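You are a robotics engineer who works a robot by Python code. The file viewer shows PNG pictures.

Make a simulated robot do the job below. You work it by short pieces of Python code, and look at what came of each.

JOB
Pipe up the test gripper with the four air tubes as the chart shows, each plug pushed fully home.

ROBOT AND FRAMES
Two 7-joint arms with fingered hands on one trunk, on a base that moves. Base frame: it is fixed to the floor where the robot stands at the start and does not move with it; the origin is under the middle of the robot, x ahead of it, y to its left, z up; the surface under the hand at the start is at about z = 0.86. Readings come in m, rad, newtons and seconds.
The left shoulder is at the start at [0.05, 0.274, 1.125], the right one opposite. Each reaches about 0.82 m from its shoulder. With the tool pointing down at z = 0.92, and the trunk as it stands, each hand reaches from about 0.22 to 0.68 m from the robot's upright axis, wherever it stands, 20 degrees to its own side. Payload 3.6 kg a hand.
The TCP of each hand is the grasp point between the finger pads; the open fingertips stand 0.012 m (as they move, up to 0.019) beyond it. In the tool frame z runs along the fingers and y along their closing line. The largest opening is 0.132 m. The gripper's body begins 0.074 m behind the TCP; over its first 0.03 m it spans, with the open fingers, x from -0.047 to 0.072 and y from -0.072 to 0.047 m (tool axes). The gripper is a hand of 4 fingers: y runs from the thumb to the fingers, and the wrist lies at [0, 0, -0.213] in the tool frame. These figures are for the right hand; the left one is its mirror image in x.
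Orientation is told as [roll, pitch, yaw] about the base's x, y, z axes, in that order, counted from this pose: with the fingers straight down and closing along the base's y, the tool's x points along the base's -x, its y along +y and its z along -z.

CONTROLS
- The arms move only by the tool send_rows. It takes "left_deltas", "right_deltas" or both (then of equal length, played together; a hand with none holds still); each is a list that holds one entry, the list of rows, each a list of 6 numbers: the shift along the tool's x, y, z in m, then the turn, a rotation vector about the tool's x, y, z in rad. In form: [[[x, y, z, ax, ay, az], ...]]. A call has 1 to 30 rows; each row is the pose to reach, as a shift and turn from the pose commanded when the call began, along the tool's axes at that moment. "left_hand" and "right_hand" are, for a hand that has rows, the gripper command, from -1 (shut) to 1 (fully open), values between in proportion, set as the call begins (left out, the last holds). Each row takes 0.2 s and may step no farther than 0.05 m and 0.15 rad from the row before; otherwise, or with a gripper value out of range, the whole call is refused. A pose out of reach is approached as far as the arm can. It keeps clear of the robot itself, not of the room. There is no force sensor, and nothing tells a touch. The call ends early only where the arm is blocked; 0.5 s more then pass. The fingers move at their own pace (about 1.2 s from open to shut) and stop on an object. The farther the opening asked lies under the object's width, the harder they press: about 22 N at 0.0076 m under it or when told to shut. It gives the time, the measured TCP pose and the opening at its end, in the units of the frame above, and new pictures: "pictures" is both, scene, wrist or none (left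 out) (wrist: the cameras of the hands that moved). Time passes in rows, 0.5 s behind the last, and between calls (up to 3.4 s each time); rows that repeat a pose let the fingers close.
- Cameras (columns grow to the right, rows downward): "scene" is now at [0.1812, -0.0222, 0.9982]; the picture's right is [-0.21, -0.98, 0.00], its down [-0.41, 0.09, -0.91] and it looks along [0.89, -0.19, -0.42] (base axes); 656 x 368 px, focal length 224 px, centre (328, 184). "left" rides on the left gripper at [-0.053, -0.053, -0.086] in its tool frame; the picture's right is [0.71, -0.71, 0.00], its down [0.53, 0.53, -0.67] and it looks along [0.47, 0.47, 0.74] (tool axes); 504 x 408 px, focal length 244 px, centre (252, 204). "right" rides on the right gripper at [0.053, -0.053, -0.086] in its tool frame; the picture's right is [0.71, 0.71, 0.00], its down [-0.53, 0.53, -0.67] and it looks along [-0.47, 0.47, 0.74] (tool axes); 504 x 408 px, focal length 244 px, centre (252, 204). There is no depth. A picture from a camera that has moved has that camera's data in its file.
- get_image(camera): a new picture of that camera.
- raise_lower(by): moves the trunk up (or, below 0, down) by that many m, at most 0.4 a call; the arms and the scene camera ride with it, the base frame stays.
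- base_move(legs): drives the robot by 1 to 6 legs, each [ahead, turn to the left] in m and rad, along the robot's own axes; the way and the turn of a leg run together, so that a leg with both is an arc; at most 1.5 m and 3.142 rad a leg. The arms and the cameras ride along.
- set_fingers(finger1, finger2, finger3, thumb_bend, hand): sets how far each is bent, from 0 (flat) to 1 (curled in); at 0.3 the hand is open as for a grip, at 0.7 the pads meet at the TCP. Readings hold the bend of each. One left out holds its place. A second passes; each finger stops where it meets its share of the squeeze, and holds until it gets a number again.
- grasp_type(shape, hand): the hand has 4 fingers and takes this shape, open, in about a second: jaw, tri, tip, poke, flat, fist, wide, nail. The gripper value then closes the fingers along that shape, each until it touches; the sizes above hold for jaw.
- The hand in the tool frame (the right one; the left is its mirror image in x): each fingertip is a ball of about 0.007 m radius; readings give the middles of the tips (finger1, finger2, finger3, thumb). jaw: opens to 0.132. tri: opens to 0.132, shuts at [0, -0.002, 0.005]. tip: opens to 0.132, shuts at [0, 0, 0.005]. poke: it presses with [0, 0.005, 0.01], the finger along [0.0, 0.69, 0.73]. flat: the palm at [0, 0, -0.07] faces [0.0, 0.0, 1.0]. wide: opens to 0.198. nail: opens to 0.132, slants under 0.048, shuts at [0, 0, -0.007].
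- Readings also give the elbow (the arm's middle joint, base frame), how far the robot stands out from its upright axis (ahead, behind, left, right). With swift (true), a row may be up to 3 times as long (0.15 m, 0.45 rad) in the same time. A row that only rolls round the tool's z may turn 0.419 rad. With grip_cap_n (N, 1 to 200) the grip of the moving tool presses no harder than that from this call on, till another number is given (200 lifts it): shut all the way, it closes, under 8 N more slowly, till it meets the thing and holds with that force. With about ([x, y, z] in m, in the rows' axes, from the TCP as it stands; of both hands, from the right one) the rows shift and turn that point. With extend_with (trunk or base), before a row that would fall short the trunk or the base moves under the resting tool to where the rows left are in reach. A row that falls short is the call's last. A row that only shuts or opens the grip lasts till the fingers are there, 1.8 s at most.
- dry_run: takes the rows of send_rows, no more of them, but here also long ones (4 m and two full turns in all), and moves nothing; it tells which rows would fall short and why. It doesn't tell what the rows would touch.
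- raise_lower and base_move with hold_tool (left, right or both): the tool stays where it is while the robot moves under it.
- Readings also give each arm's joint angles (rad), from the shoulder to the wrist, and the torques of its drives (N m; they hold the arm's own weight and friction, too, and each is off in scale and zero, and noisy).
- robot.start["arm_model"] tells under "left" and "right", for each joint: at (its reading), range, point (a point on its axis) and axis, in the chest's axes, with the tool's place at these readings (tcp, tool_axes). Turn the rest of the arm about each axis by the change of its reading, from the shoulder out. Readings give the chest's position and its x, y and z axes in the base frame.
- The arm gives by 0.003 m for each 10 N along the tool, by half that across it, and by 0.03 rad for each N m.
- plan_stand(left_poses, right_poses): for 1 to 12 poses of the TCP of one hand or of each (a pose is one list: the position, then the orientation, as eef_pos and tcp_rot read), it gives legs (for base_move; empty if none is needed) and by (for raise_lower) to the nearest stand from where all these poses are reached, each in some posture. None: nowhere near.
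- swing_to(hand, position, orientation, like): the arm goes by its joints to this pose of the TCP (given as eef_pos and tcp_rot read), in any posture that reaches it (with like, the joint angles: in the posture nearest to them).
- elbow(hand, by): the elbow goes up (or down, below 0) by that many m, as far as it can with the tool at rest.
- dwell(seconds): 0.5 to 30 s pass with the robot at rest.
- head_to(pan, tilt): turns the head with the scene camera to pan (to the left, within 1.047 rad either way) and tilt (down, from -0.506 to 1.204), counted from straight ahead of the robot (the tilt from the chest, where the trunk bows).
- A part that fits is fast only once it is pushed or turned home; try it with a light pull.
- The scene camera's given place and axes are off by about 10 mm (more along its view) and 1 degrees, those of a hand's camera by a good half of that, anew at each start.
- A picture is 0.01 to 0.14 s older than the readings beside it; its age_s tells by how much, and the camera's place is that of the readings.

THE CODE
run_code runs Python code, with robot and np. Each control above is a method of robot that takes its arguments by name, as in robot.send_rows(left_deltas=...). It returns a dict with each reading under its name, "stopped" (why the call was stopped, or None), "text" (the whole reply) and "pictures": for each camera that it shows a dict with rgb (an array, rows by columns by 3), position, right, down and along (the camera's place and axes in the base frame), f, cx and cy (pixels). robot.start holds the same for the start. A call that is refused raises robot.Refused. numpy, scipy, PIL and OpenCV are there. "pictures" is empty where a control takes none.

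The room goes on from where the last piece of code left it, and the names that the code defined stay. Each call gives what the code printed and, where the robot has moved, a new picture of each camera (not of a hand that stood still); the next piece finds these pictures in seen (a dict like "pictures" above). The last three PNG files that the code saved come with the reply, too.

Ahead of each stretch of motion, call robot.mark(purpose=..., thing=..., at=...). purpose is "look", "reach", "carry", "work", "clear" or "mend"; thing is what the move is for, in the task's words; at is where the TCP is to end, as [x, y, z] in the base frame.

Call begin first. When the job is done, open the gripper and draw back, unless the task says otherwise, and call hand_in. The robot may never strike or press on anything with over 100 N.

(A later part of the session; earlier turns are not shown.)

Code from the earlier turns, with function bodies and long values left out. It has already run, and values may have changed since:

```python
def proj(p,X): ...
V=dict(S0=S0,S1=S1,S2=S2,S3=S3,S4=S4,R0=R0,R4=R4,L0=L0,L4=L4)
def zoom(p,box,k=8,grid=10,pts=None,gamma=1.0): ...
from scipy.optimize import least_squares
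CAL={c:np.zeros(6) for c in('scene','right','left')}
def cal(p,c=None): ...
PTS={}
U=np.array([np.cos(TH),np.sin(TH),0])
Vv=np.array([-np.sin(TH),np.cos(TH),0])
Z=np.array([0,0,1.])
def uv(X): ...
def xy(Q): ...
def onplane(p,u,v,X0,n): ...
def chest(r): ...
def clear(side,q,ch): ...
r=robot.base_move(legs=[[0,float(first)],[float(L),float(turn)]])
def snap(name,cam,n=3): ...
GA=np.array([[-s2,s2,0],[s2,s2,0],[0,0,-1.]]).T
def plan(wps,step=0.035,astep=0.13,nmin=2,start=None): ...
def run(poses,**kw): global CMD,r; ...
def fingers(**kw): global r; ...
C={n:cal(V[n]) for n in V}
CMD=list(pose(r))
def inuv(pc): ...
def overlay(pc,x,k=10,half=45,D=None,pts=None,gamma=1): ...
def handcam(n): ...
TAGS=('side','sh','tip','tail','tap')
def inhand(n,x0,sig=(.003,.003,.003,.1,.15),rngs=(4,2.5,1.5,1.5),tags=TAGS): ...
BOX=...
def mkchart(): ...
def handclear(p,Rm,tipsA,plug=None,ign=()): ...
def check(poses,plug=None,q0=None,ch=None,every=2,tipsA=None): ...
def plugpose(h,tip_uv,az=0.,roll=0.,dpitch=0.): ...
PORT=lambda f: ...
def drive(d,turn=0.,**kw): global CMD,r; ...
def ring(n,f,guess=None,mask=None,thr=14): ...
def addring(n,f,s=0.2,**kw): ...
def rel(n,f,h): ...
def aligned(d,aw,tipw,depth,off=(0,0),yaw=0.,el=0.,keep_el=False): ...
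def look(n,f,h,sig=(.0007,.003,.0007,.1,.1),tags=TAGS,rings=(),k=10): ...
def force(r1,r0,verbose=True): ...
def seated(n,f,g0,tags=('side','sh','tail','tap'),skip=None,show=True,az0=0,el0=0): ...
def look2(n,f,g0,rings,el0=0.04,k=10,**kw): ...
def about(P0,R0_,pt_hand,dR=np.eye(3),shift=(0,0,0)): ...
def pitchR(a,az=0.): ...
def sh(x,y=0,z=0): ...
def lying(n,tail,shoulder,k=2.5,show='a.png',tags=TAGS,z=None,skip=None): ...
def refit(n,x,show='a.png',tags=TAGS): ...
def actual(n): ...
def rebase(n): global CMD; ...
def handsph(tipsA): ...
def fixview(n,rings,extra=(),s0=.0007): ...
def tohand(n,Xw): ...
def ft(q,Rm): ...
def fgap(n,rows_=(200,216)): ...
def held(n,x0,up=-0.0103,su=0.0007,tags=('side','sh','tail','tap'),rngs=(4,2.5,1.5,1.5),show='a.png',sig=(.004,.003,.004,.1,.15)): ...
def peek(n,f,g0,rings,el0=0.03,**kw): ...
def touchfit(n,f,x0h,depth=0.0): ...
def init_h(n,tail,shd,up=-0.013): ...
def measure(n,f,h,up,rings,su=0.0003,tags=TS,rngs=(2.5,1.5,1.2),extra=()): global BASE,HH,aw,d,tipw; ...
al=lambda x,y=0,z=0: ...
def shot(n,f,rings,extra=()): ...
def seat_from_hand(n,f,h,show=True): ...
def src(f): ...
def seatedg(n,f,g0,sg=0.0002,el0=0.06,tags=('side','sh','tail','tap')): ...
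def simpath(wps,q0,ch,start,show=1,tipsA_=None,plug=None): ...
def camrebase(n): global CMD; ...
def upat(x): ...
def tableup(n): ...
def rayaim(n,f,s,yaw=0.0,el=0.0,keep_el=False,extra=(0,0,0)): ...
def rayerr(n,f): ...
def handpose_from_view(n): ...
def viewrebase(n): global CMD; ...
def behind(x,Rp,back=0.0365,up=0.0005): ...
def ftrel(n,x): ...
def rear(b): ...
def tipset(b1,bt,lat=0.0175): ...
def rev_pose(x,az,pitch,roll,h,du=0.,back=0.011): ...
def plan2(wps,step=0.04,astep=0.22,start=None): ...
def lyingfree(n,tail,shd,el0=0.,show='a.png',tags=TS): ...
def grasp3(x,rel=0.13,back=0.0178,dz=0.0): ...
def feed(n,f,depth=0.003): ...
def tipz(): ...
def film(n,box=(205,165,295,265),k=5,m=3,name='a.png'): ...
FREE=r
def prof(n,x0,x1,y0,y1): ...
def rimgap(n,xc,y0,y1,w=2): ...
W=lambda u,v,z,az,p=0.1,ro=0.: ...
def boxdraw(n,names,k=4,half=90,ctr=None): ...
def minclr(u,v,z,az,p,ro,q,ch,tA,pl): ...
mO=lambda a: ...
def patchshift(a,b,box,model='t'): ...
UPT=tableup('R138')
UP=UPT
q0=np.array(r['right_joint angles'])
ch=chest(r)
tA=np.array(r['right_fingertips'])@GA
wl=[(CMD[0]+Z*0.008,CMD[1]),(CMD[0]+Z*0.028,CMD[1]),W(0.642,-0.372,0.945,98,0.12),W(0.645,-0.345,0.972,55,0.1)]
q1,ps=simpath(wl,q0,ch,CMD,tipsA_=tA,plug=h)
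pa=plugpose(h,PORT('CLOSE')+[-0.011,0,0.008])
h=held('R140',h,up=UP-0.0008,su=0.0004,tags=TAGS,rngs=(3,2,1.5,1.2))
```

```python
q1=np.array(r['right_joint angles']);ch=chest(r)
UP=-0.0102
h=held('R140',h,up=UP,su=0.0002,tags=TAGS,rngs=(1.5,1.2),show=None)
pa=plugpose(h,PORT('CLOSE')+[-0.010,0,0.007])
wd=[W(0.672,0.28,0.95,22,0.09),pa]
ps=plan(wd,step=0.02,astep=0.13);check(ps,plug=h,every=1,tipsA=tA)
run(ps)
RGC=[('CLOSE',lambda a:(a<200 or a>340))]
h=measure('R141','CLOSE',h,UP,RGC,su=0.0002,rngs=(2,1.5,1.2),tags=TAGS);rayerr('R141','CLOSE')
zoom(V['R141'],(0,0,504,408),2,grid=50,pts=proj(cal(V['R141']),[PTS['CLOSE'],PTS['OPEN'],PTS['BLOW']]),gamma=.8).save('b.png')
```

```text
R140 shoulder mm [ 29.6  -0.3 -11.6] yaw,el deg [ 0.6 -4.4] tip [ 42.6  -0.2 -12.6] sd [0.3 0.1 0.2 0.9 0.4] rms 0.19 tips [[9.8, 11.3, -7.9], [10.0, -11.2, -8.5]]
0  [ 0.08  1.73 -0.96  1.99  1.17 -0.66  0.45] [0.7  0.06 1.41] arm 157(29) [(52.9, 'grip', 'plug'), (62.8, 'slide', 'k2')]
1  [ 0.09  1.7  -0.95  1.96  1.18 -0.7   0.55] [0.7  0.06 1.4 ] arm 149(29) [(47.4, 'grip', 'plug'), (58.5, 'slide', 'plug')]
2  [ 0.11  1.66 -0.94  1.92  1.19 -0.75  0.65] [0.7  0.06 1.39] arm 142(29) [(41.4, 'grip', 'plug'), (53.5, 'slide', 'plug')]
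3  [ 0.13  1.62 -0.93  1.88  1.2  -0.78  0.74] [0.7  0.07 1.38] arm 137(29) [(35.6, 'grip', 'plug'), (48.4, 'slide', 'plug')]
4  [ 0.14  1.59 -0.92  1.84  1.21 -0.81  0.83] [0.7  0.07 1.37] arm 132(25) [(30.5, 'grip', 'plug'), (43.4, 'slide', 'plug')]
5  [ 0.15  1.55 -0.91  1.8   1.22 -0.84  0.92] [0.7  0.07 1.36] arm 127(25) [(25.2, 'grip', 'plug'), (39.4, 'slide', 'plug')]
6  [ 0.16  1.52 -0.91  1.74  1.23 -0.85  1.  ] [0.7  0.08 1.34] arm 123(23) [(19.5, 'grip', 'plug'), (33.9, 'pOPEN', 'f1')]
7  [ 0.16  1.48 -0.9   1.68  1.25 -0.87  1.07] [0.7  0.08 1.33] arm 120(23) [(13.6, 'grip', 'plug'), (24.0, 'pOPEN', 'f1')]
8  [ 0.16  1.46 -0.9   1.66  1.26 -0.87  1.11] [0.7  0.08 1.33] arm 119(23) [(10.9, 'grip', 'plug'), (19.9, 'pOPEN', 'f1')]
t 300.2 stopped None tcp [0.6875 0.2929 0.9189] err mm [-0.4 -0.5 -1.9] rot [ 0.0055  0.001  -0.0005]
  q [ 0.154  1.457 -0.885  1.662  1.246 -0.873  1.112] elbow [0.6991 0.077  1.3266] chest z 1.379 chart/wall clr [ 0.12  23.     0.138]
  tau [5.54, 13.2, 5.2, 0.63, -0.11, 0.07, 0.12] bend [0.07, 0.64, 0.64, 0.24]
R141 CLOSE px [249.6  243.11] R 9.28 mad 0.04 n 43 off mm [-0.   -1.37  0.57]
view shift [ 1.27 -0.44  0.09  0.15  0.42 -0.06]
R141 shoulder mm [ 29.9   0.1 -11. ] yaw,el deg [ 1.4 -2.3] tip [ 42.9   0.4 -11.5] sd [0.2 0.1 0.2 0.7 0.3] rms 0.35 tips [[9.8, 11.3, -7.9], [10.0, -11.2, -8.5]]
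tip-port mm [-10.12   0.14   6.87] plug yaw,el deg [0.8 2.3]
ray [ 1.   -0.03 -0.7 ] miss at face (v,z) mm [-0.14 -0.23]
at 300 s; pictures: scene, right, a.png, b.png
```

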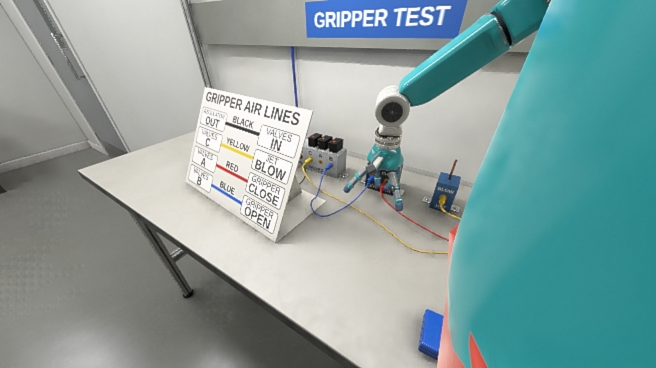

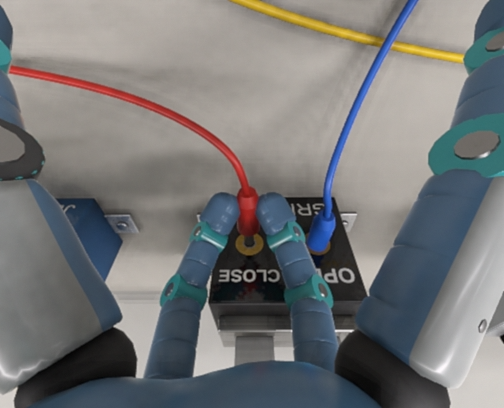

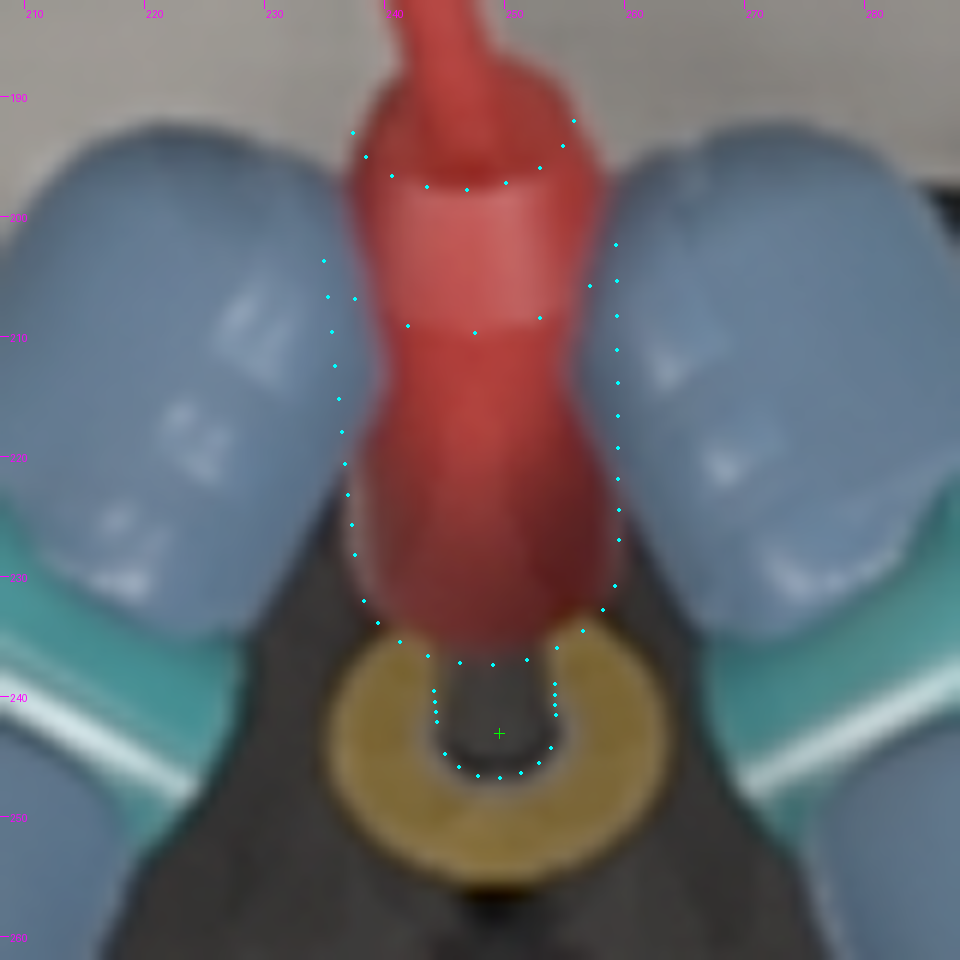

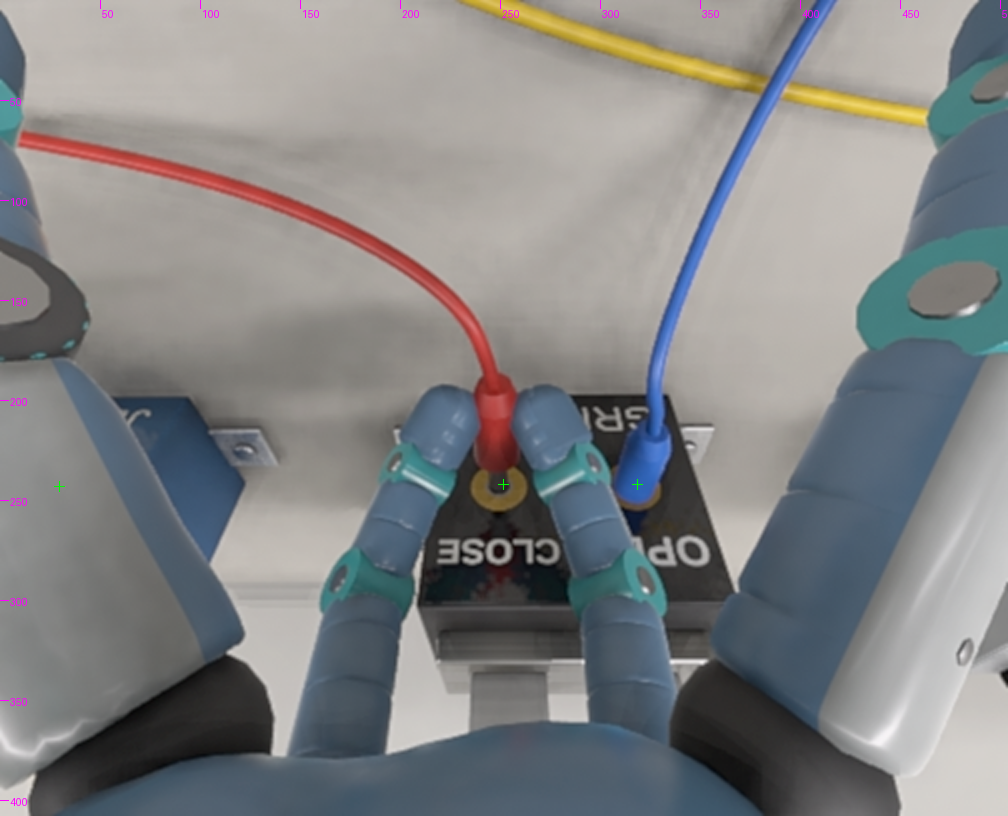

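```python
h140=held('R140',h,up=UP,su=0.0002,tags=TAGS,rngs=(2.5,1.5,1.2),show=None)
for nm,b in (('tail',(241,190,254,200)),('taper',(242,204,253,213))): print(nm,patchshift('R140','R141',b,'n'))
RGC2=[('CLOSE',lambda a:(a<200 or a>340)),('OPEN',lambda a:(a<100 or a>335))]
fixview('R141',RGC2)
hh=h140.copy();hh[1]=0.0;hh[3]=np.radians(1.2);hh[4]=np.radians(-4.0);hh[2]=UP+(hh[0]-0.011)*np.tan(hh[4])
HH=hh;d,aw,tipw=rel('R141','CLOSE',HH);rayerr('R141','CLOSE')
overlay(handcam('R141'),HH,12,40,pts=proj(C['R141'],[PTS['CLOSE']]),gamma=.6).save('a.png')
zoom(V['R141'],(290,215,340,265),16,pts=proj(C['R141'],[PTS['OPEN']]+[PTS['OPEN']+0.009*(np.cos(a)*Vv+np.sin(a)*Z) for a in np.arange(0,6.28,.5)]),gamma=.7).save('b.png')
prof('R141',247,252,232,252)
```

```text
R140 shoulder mm [ 29.6  -0.2 -11.6] yaw,el deg [ 0.2 -4.3] tip [ 42.6  -0.2 -12.6] sd [0.3 0.1 0.2 0.9 0.4] rms 0.27 tips [[9.8, 11.3, -7.9], [10.0, -11.2, -8.5]]
tail (array([247.5, 195. ]), array([-0.6912,  0.4075]), np.float64(0.7427055139954993))
taper (array([247.5, 208.5]), array([-4.638 , -9.6998]), np.float64(0.5328841914418735))
R141 CLOSE px [249.6  243.11] R 9.28 mad 0.04 n 43 off mm [-0.   -1.37  0.57]
R141 OPEN px [316.91 243.26] R 9.01 mad 0.05 n 15 off mm [ 0.   -1.23  0.89]
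view shift [ 1.23 -0.47  0.7   0.18  0.27 -0.63]
tip-port mm [-9.94 -0.03  5.49] plug yaw,el deg [0.6 0.6]
ray [ 1.   -0.03 -0.7 ] miss at face (v,z) mm [-0.31 -1.48]
232.5 [69 20 19] 50
233.5 [67 19 18] 49
234.5 [64 20 19] 45
235.5 [59 23 22] 36
236.5 [50 27 26] 23
237.5 [40 30 28] 11
238.5 [35 31 29] 5
239.5 [34 32 30] 4
240.5 [33 32 30] 3
241.5 [35 33 31] 3
242.5 [35 33 32] 3
243.5 [34 33 31] 2
244.5 [32 30 29] 2
245.5 [23 21 20] 2
246.5 [36 33 30] 6
247.5 [69 61 50] 19
248.5 [87 72 49] 37
249.5 [93 74 40] 53
250.5 [98 76 36] 62
251.5 [98 76 33] 64
at 300 s; pictures: a.png, b.png
```

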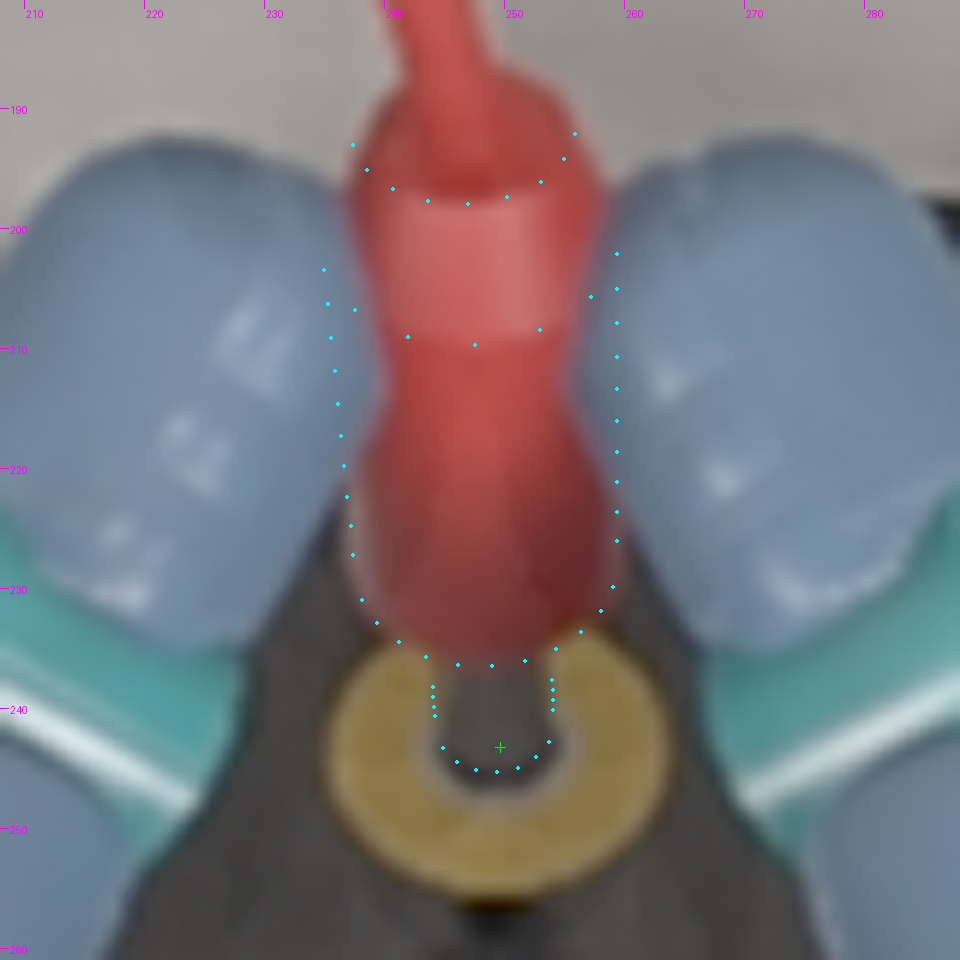

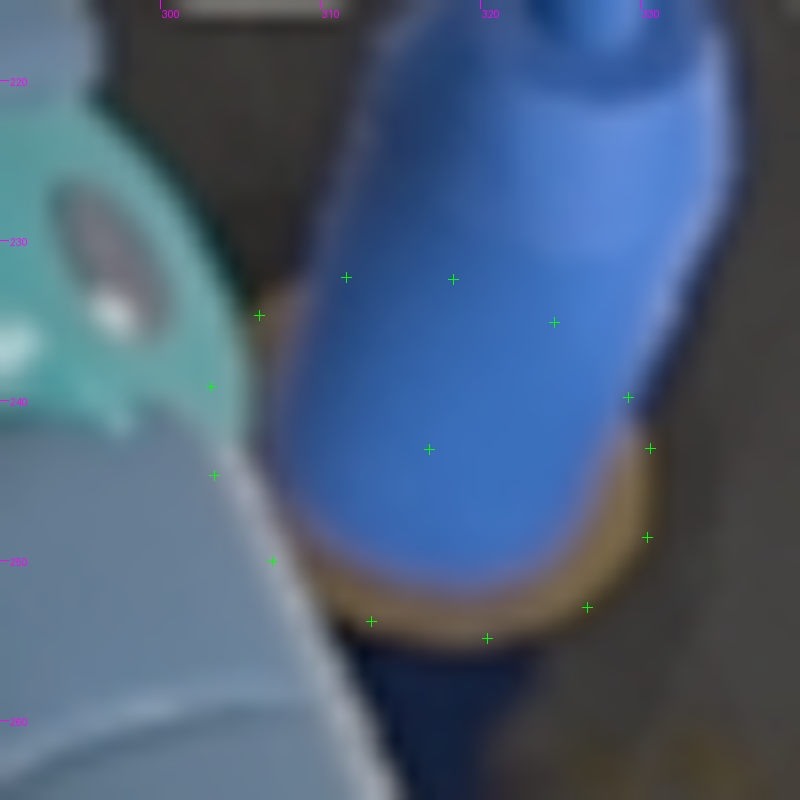

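```python
h=HH.copy()
p1=rayaim('R141','CLOSE',0.004,keep_el=True,yaw=np.arctan2(aw[1],aw[0]))
print(uv(p1[0]-CMD[0])*1e3)
run(plan([p1],step=0.004,nmin=2))
snap('R142','right',6);C['R142']=cal(V['R142']);fixview('R142',RGC2)
for nm,b in (('tail',(241,190,254,200)),('taper',(242,204,253,213))): print(nm,patchshift('R141','R142',b,'n'))
for k,b in {'CL':(240,266,278,286),'OSE':(216,266,244,286),'OP':(322,264,358,288)}.items(): print(k,*[np.round(a,3) for a in patchshift('R141','R142',b,'s')])
HH=h;d,aw,tipw=rel('R142','CLOSE',HH);rayerr('R142','CLOSE');BASE=[CMD[0].copy(),CMD[1].copy()]
overlay(handcam('R142'),HH,12,40,pts=proj(C['R142'],[PTS['CLOSE']]),gamma=.6).save('a.png')
zoom(V['R142'],(220,215,280,265),14,gamma=.6).save('b.png')
```

```text
[ 5.9434  0.1452 -2.6821]
t 300.9 stopped None tcp [0.6935 0.2932 0.9171] err mm [-0.3 -0.3 -1. ] rot [ 0.0048 -0.0039  0.0026]
  q [ 0.152  1.452 -0.887  1.635  1.26  -0.864  1.082] elbow [0.6953 0.0776 1.3244] chest z 1.379 chart/wall clr [ 0.124 23.     0.136]
  tau [5.59, 12.51, 5.23, 0.21, 0.04, 0.06, 0.04] bend [0.07, 0.64, 0.64, 0.24]
R142 CLOSE px [248.95 240.17] R 9.29 mad 0.04 n 43 off mm [-0.   -0.35  0.17]
Traceback (most recent call last):
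  File "code242", line 6, in <module>
    snap('R142','right',6);C['R142']=cal(V['R142']);fixview('R142',RGC2)
                                                    ~~~~~~~^^^^^^^^^^^^^
  File "code62", line 3, in fixview
    px=[ring(n,g,mask=m) for g,m in rings]+[e[1] for e in extra];X=np.array([PTS[g] for g,m in rings]+[PTS[e[0]] for e in extra]);c0=CAL['right']
        ~~~~^^^^^^^^^^^^
  File "code42", line 14, in ring
    s=least_squares(lambda x:np.r_[np.hypot(*(Pp-x[:2]).T)-x[2],(x[2]-0.009)*1.5],[0,0,.009],loss='cauchy',f_scale=0.00015,x_scale=1e-3)
  File "code42", line 14, in <lambda>
    s=least_squares(lambda x:np.r_[np.hypot(*(Pp-x[:2]).T)-x[2],(x[2]-0.009)*1.5],[0,0,.009],loss='cauchy',f_scale=0.00015,x_scale=1e-3)
                                              ~~^~~~~~
ValueError: operands could not be broadcast together with shapes (0,) (2,)
at 301 s; pictures: scene, right
```

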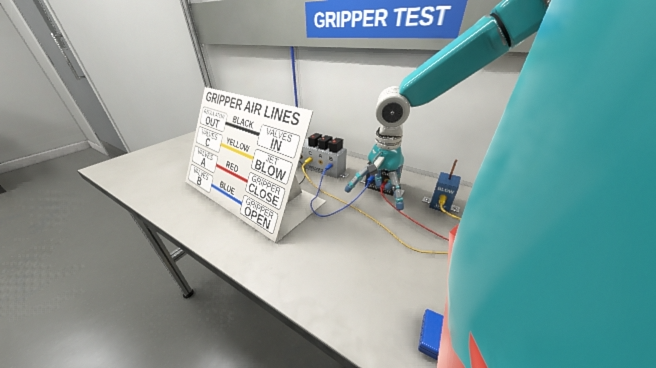

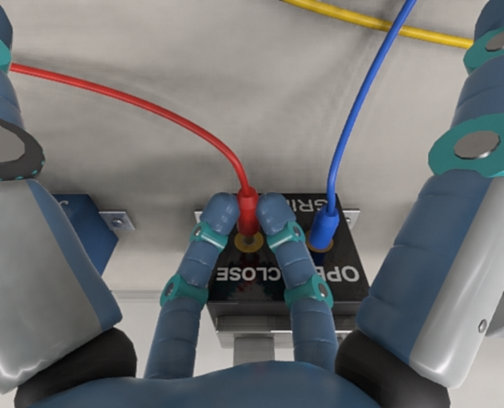

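```python
def trackview(a,b,boxes,f,rings,s0=0.001):
    """pose of view b from patches on the port face tracked from view a"""
    X=[];px=[]
    for bx in boxes:
        c,s,e=patchshift(a,b,bx,'s');print(bx,np.round(s,3),round(e,2))
        if e<0.45: X.append(onplane(C[a],*c,PTS[f]+0.0009*U,U));px.append(c+s[:2])
    for g,m in rings: X.append(PTS[g]);px.append(ring(b,g,mask=m))
    X=np.array(X);px=np.array(px);c0=CAL['right']
    s=least_squares(lambda x:np.r_[((proj(cal(V[b],c0+x),X)-px)/0.12).ravel(),x/[s0,s0,s0,.0015,.0015,.0015]],np.zeros(6),x_scale=1e-3)
    C[b]=cal(V[b],c0+s.x);print('view shift',np.round(s.x*1e3,2),'res',np.round(s.fun[:-6]*0.12,2))
FB=[(240,266,262,286),(216,266,240,286),(334,264,358,288),(292,202,312,216)]
trackview('R141','R142',FB,'CLOSE',RGC)
for nm,b in (('tail',(241,190,254,200)),('taper',(242,204,253,213))): print(nm,patchshift('R141','R142',b,'n'))
HH=h;d,aw,tipw=rel('R142','CLOSE',HH);rayerr('R142','CLOSE');BASE=[CMD[0].copy(),CMD[1].copy()]
overlay(handcam('R142'),HH,12,40,pts=proj(C['R142'],[PTS['CLOSE']]),gamma=.6).save('a.png')
zoom(V['R142'],(220,215,280,265),14,gamma=.6).save('b.png')
```

```text
(240, 266, 262, 286) [-0.572 -1.712  0.045] 0.18
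(216, 266, 240, 286) [-1.614 -1.718  0.038] 0.22
(334, 264, 358, 288) [ 3.76  -1.631  0.043] 0.1
(292, 202, 312, 216) [ 1.384 -3.891  0.025] 0.24
R142 CLOSE px [248.95 240.17] R 9.29 mad 0.04 n 43 off mm [-0.   -0.35  0.17]
view shift [ 0.18 -0.1   1.32 -0.45  0.39  0.22] res [-0.04 -0.04 -0.08 -0.05  0.01 -0.04 -0.01  0.02  0.14  0.13]
tail (array([247.5, 195. ]), array([-0.0161,  0.0488]), np.float64(0.06432237591337901))
taper (array([247.5, 208.5]), array([0.0501, 0.0429]), np.float64(0.0635378535573911))
tip-port mm [-3.26  0.18  3.06] plug yaw,el deg [0.7 0.7]
ray [ 1.   -0.03 -0.72] miss at face (v,z) mm [0.09 0.73]
at 301 s; pictures: a.png, b.png
```

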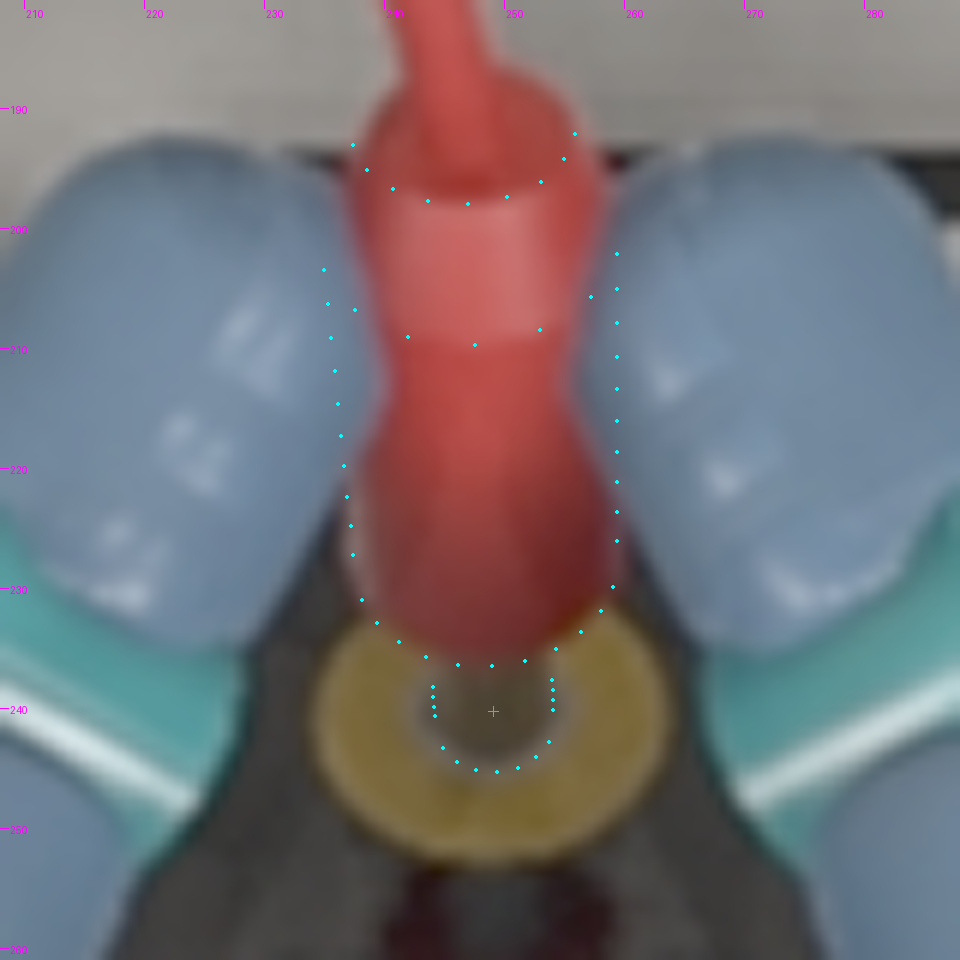

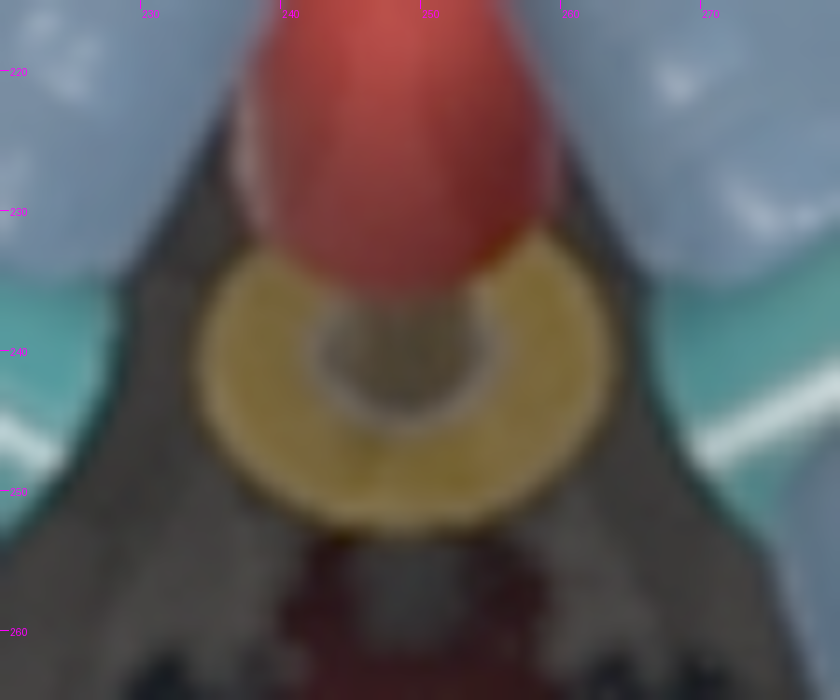

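```python
yw=np.arctan2(aw[1],aw[0])
ps=[rayaim('R142','CLOSE',0.0026,keep_el=True,yaw=yw),rayaim('R142','CLOSE',0.0008,keep_el=True,yaw=yw)]
print(uv(ps[-1][0]-CMD[0])*1e3)
run(ps);force(r,FREE)
snap('R143','right',6);C['R143']=cal(V['R143'])
trackview('R141','R143',FB,'CLOSE',RGC)
for nm,b in (('tail',(241,190,254,200)),('taper',(242,204,253,213))): print(nm,patchshift('R141','R143',b,'n'))
HH=h;d,aw,tipw=rel('R143','CLOSE',HH);rayerr('R143','CLOSE');BASE=[CMD[0].copy(),CMD[1].copy()]
overlay(handcam('R143'),HH,12,40,pts=proj(C['R143'],[PTS['CLOSE']]),gamma=.6).save('a.png')
zoom(V['R143'],(220,215,280,265),14,gamma=.6).save('b.png')
```

```text
[ 2.4568 -0.1619 -2.4861]
t 302.2 stopped None tcp [0.6952 0.2909 0.9162] err mm [-1.1 -2.5  0.6] rot [ 0.0048 -0.0039  0.0026]
  q [ 0.152  1.449 -0.887  1.621  1.264 -0.86   1.072] elbow [0.6957 0.0767 1.3234] chest z 1.379 chart/wall clr [ 0.126 23.     0.135]
  tau [6.25, 12.68, 5.13, 0.21, 0.05, -0.04, 0.06] bend [0.07, 0.64, 0.64, 0.24]
force by the hand (u,v,z) N [ 0.4  0.1 -0.8] resid [ 0.69 -0.93 -0.05  0.28 -0.04 -0.03  0.02]
(240, 266, 262, 286) [-0.2   -0.511  0.066] 0.27
(216, 266, 240, 286) [-1.673 -0.52   0.052] 0.24
(334, 264, 358, 288) [ 6.345 -0.376  0.064] 0.1
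(292, 202, 312, 216) [ 2.641 -4.082  0.039] 0.21
R143 CLOSE px [249.34 240.62] R 9.32 mad 0.05 n 43 off mm [-0.    1.23 -0.15]
view shift [-1.31  0.07  0.87 -0.88  0.11  1.51] res [ 0.01 -0.05 -0.13 -0.09  0.03  0.   -0.02  0.08  0.11  0.09]
tail (array([247.5, 195. ]), array([-0.0505,  0.0294]), np.float64(0.0917486570068669))
taper (array([247.5, 208.5]), array([-0.0386,  0.0503]), np.float64(0.06839785104259087))
tip-port mm [-1.   -0.11  1.13] plug yaw,el deg [0.8 0.6]
ray [ 1.   -0.03 -0.72] miss at face (v,z) mm [-0.14  0.42]
at 302 s; pictures: scene, a.png, b.png
```

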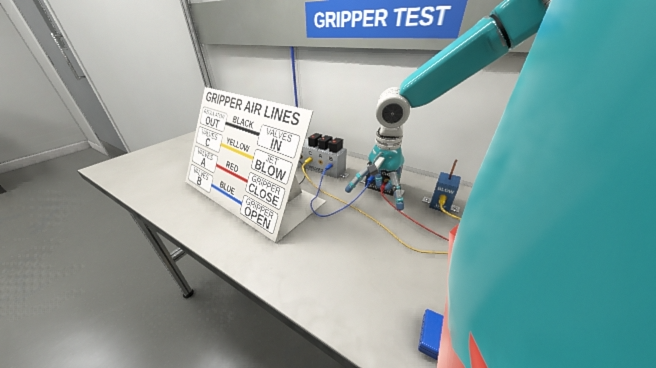

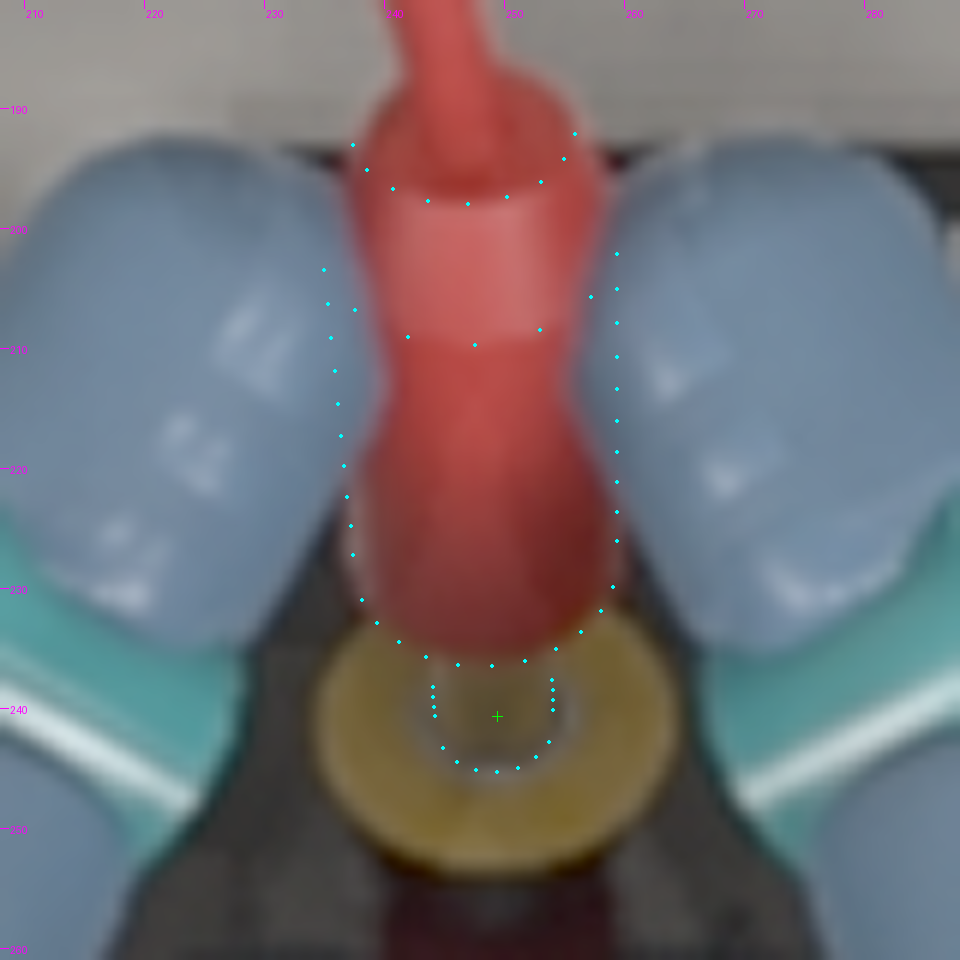

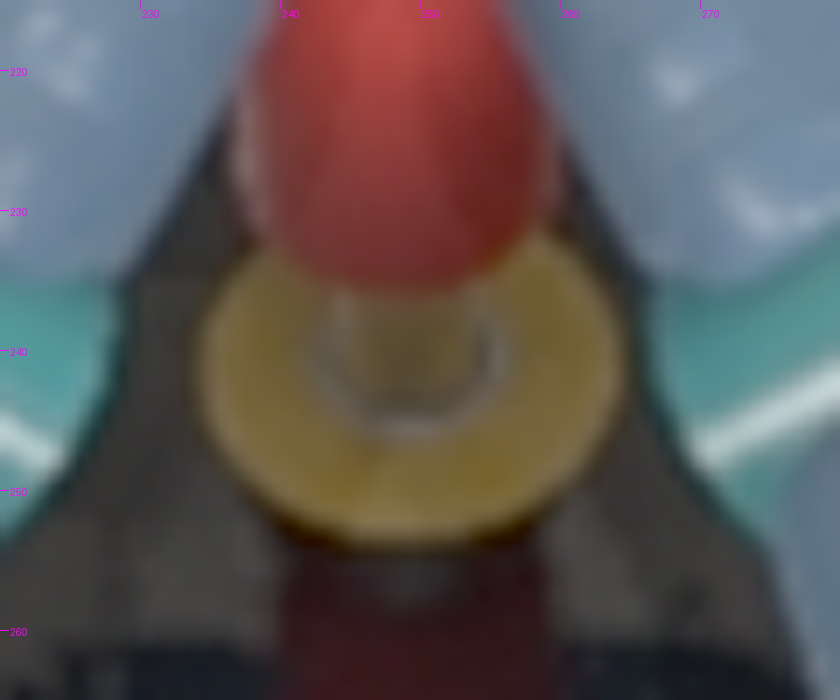

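```python
yw=np.arctan2(aw[1],aw[0])
ps=[aligned(d,aw,tipw,dd,off=(0,zz),keep_el=True,yaw=yw) for dd,zz in ((-0.0008,0.0002),(0.0001,-0.0003),(0.0016,-0.0002),(0.0033,-0.0001))]
robot.mark(purpose='work',thing='first red plug into GRIPPER CLOSE',at=ps[-1][0].tolist())
run(ps);force(r,FREE)
snap('R144','right',6);C['R144']=cal(V['R144'])
trackview('R143','R144',FB,'CLOSE',RGC)
HH=held('R144',h,up=UP,su=0.0002,tags=('sh','tail','tap','side'),rngs=(2,1.5,1.2),show=None);d,aw,tipw=rel('R144','CLOSE',HH);BASE=[CMD[0].copy(),CMD[1].copy()]
overlay(handcam('R144'),HH,12,40,pts=proj(C['R144'],[PTS['CLOSE']]),gamma=.6).save('a.png')
zoom(V['R144'],(220,210,280,260),14,gamma=.6).save('b.png')
```

```text
t 303.3 stopped None tcp [0.6992 0.2931 0.9133] err mm [-1.4 -0.4 -1.1] rot [0.0055 0.001  0.0015]
  q [ 0.152  1.442 -0.887  1.602  1.274 -0.857  1.052] elbow [0.6947 0.0815 1.3234] chest z 1.379 chart/wall clr [ 0.128 23.     0.134]
  tau [6.3, 13.76, 5.19, -1.27, -0.32, -0.13, -0.03] bend [0.07, 0.64, 0.64, 0.24]
force by the hand (u,v,z) N [ 2.9  0.3 -1.4] resid [ 0.91 -0.91  0.01 -0.11 -0.01 -0.04 -0.06]
(240, 266, 262, 286) [-1.179  0.301  0.03 ] 0.19
(216, 266, 240, 286) [-1.843  0.321  0.026] 0.18
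(334, 264, 358, 288) [1.473 0.273 0.028] 0.1
(292, 202, 312, 216) [ 0.14  -1.149  0.027] 0.15
R144 CLOSE px [248.75 239.28] R 9.84 mad 0.15 n 43 off mm [ 0.    0.89 -1.11]
view shift [-0.77  0.53  1.12 -0.87  0.07 -1.69] res [ 0.05 -0.18  0.06 -0.23  0.07 -0.05  0.12 -0.15 -0.32  0.66]
R144 shoulder mm [ 29.4  -0.4 -10.9] yaw,el deg [-0.4 -2.2] tip [ 42.4  -0.5 -11.4] sd [0.3 0.2 0.3 1.  0.6] rms 0.16 tips [[10.5, 10.1, -7.9], [10.0, -11.2, -8.5]]
tip-port mm [ 2.11 -0.38  0.26] plug yaw,el deg [-0.8  2.3]
at 303 s; pictures: scene, right, a.png, b.png
```

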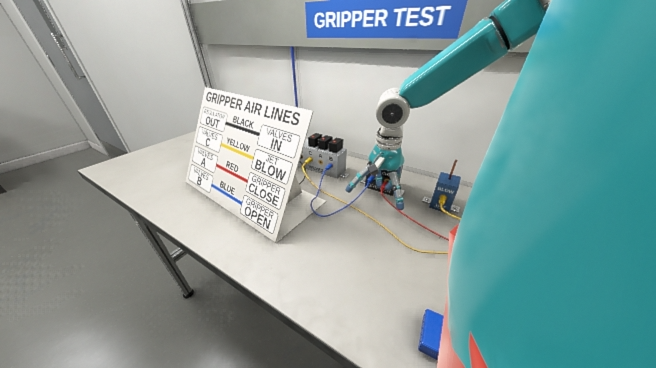

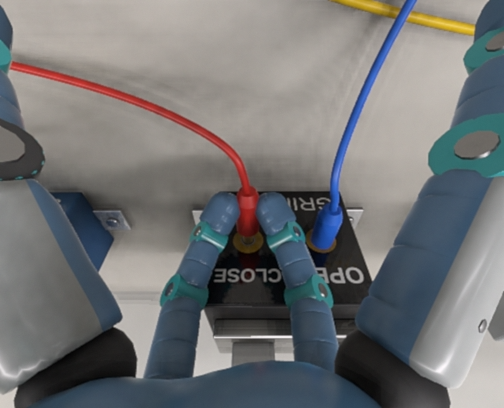

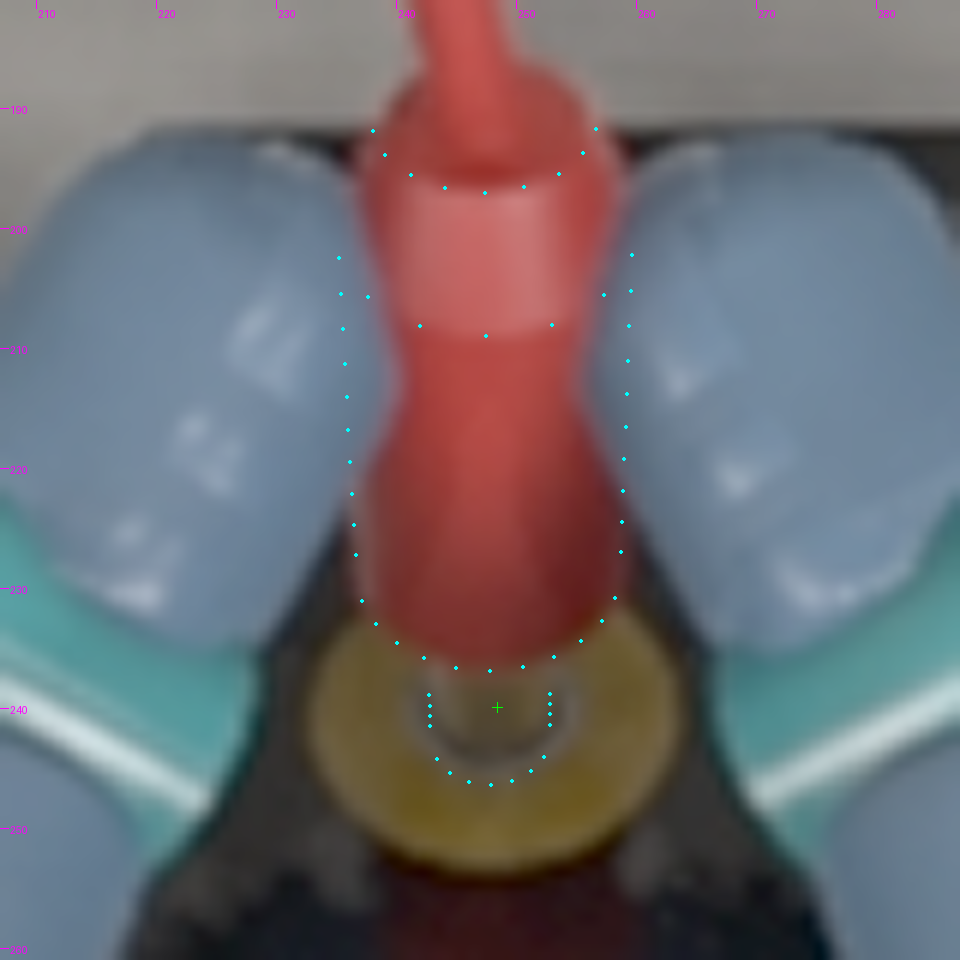

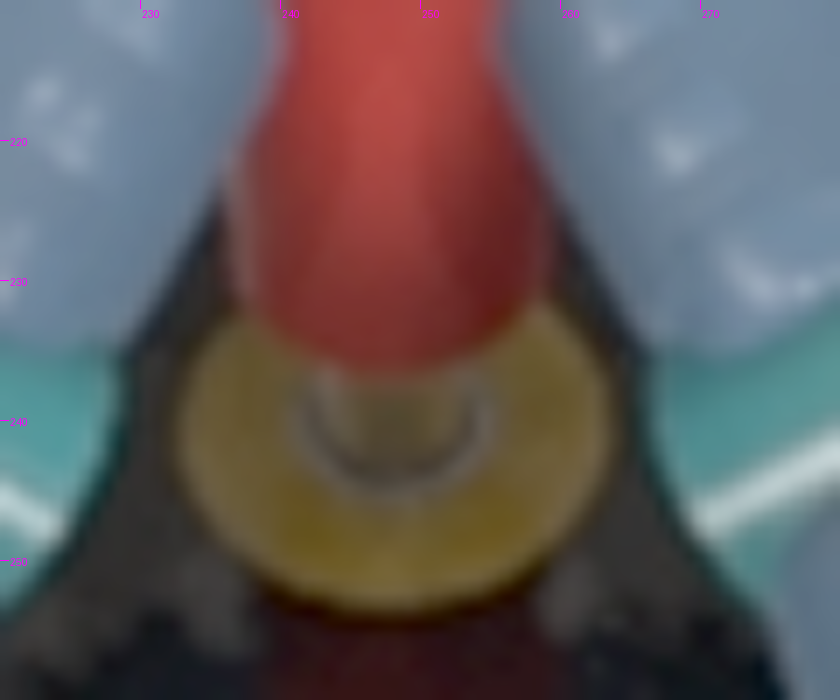

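```python
B0=[CMD[0].copy(),CMD[1].copy()]
run([sh(0.002,-0.0003,0.0005),sh(0.0042,-0.0005,0.0008),sh(0.0064,-0.0005,0.0009)]);force(r,FREE)
snap('R145','right',6);C['R145']=cal(V['R145'])
trackview('R144','R145',FB,'CLOSE',[])
HH=held('R145',HH,up=UP,su=0.0002,tags=('sh','tail','tap','side'),rngs=(2,1.5,1.2),show=None);d,aw,tipw=rel('R145','CLOSE',HH)
zoom(V['R145'],(220,205,280,255),14,gamma=.6).save('b.png')
```

```text
t 304.2 stopped None tcp [0.7038 0.2928 0.9145] err mm [-3.2 -0.2 -0.8] rot [0.0048 0.0017 0.0054]
  q [ 0.152  1.445 -0.883  1.587  1.293 -0.852  1.025] elbow [0.6955 0.0773 1.3233] chest z 1.379 chart/wall clr [ 0.131 23.     0.133]
  tau [5.37, 15.83, 5.11, -1.93, -0.86, -0.15, 0.06] bend [0.07, 0.64, 0.64, 0.24]
force by the hand (u,v,z) N [ 6.   0.7 -2. ] resid [ 0.07 -0.18 -0.15  0.54 -0.05 -0.    0.04]
(240, 266, 262, 286) [-0.046 -5.725  0.018] 0.26
(216, 266, 240, 286) [-0.402 -5.766 -0.005] 0.26
(334, 264, 358, 288) [ 2.038 -5.79   0.007] 0.1
(292, 202, 312, 216) [ 0.72  -5.689 -0.021] 0.37
view shift [-0.82 -0.39  0.03 -0.8   0.22  0.56] res [ 0.03 -0.05 -0.11  0.02  0.01 -0.08  0.08  0.13]
R145 shoulder mm [ 29.   -0.5 -11.2] yaw,el deg [-0.7 -3.2] tip [ 42.   -0.7 -11.9] sd [0.3 0.3 0.3 1.1 0.7] rms 0.17 tips [[10.5, 10.1, -7.9], [10.1, -10.7, -7.6]]
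tip-port mm [ 6.3  -0.54  0.55] plug yaw,el deg [-1.1  1.2]
at 304 s; pictures: scene, right, b.png
```

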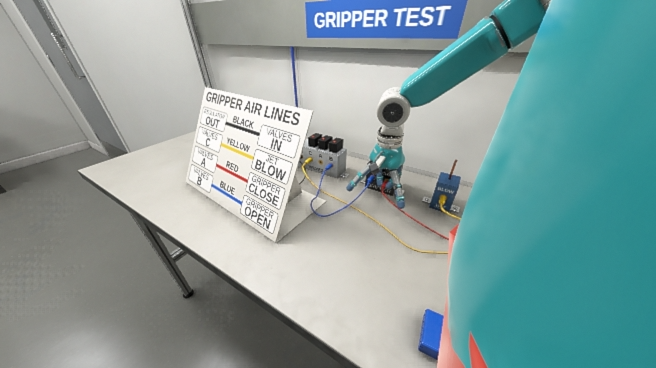

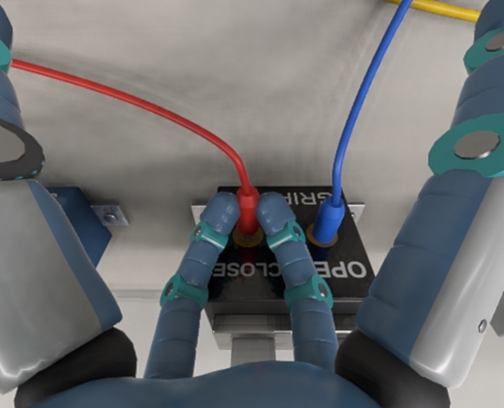

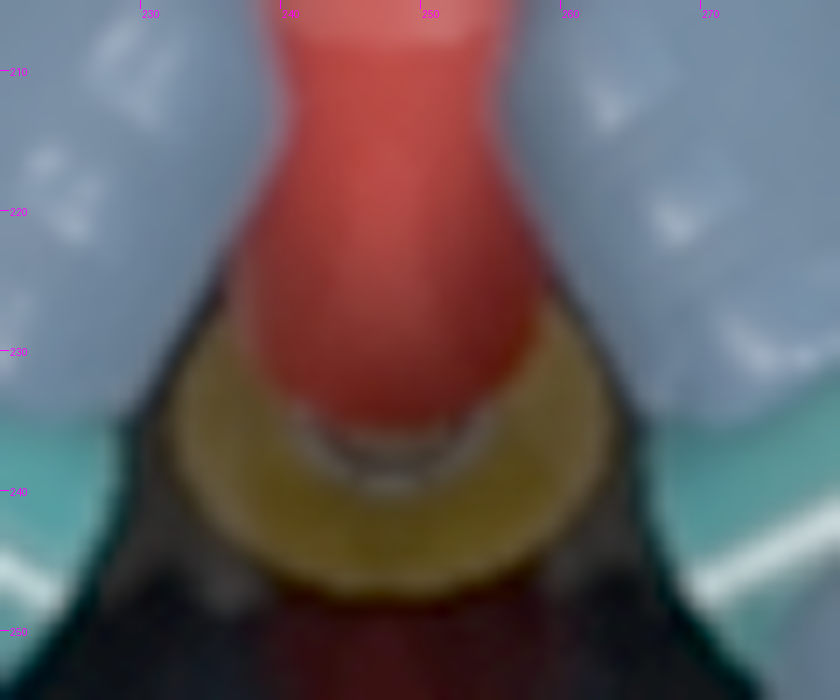

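```python
B0=[CMD[0].copy(),CMD[1].copy()]
run([sh(0.0007),sh(-0.0033)])
fingers(finger2=0.60,finger3=0.60)
snap('R146','right',6);C['R146']=cal(V['R146'])
trackview('R145','R146',[(334,258,360,282),(292,189,312,203),(320,189,340,201)],'CLOSE',[])
x=seated('R146','CLOSE',0.0065,el0=0.02)
x=seatedg('R146','CLOSE',0.0063,sg=0.0005,el0=0.03)
overlay(inuv(C['R146']),x,10,45,pts=proj(C['R146'],[PTS['CLOSE']]),gamma=.6).save('a.png')
```

```text
t 305.0 stopped None tcp [0.7029 0.2925 0.9145] err mm [-0.8 -0.5 -0.8] rot [ 0.0041 -0.0032  0.0036]
  q [ 0.152  1.447 -0.883  1.595  1.285 -0.855  1.038] elbow [0.6979 0.078  1.3211] chest z 1.379 chart/wall clr [ 0.13  23.     0.133]
  tau [5.58, 14.13, 5.31, 0.11, -0.21, 0.02, 0.09] bend [0.07, 0.64, 0.64, 0.24]
None [0.07, 0.6, 0.6, 0.24] tips(n,l,up) mm [[-68.0, 67.4, 8.7], [16.8, 16.6, -6.4], [16.1, -16.2, -6.0], [-67.5, -67.4, 8.7]]
(334, 258, 360, 282) [-0.901 -0.867 -0.005] 0.08
(292, 189, 312, 203) [-0.383 -0.434 -0.004] 0.22
(320, 189, 340, 201) [-0.574 -0.381  0.029] 0.33
view shift [-0.12  0.08  1.27  0.02  0.39  0.43] res [-0.05 -0.02  0.01  0.04  0.05 -0.02]
R146 CLOSE gap mm 8.3 yaw,el [-0.8 -1.1] sd [1.3 0.1 0.9 0.5 0.8] rms 0.27 fingertips on plug (axial,lat,up) [[-11.7, 16.7, 3.0], [-12.3, -16.1, 3.2]]
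R146 gap 6.5 [-0.7 -0. ] rms 0.37 tips [[-13.5, 16.8, 4.5], [-14.1, -16.0, 4.6]] tips-port [-20.2   0.6   5.1]
at 306 s; pictures: scene, a.png
```

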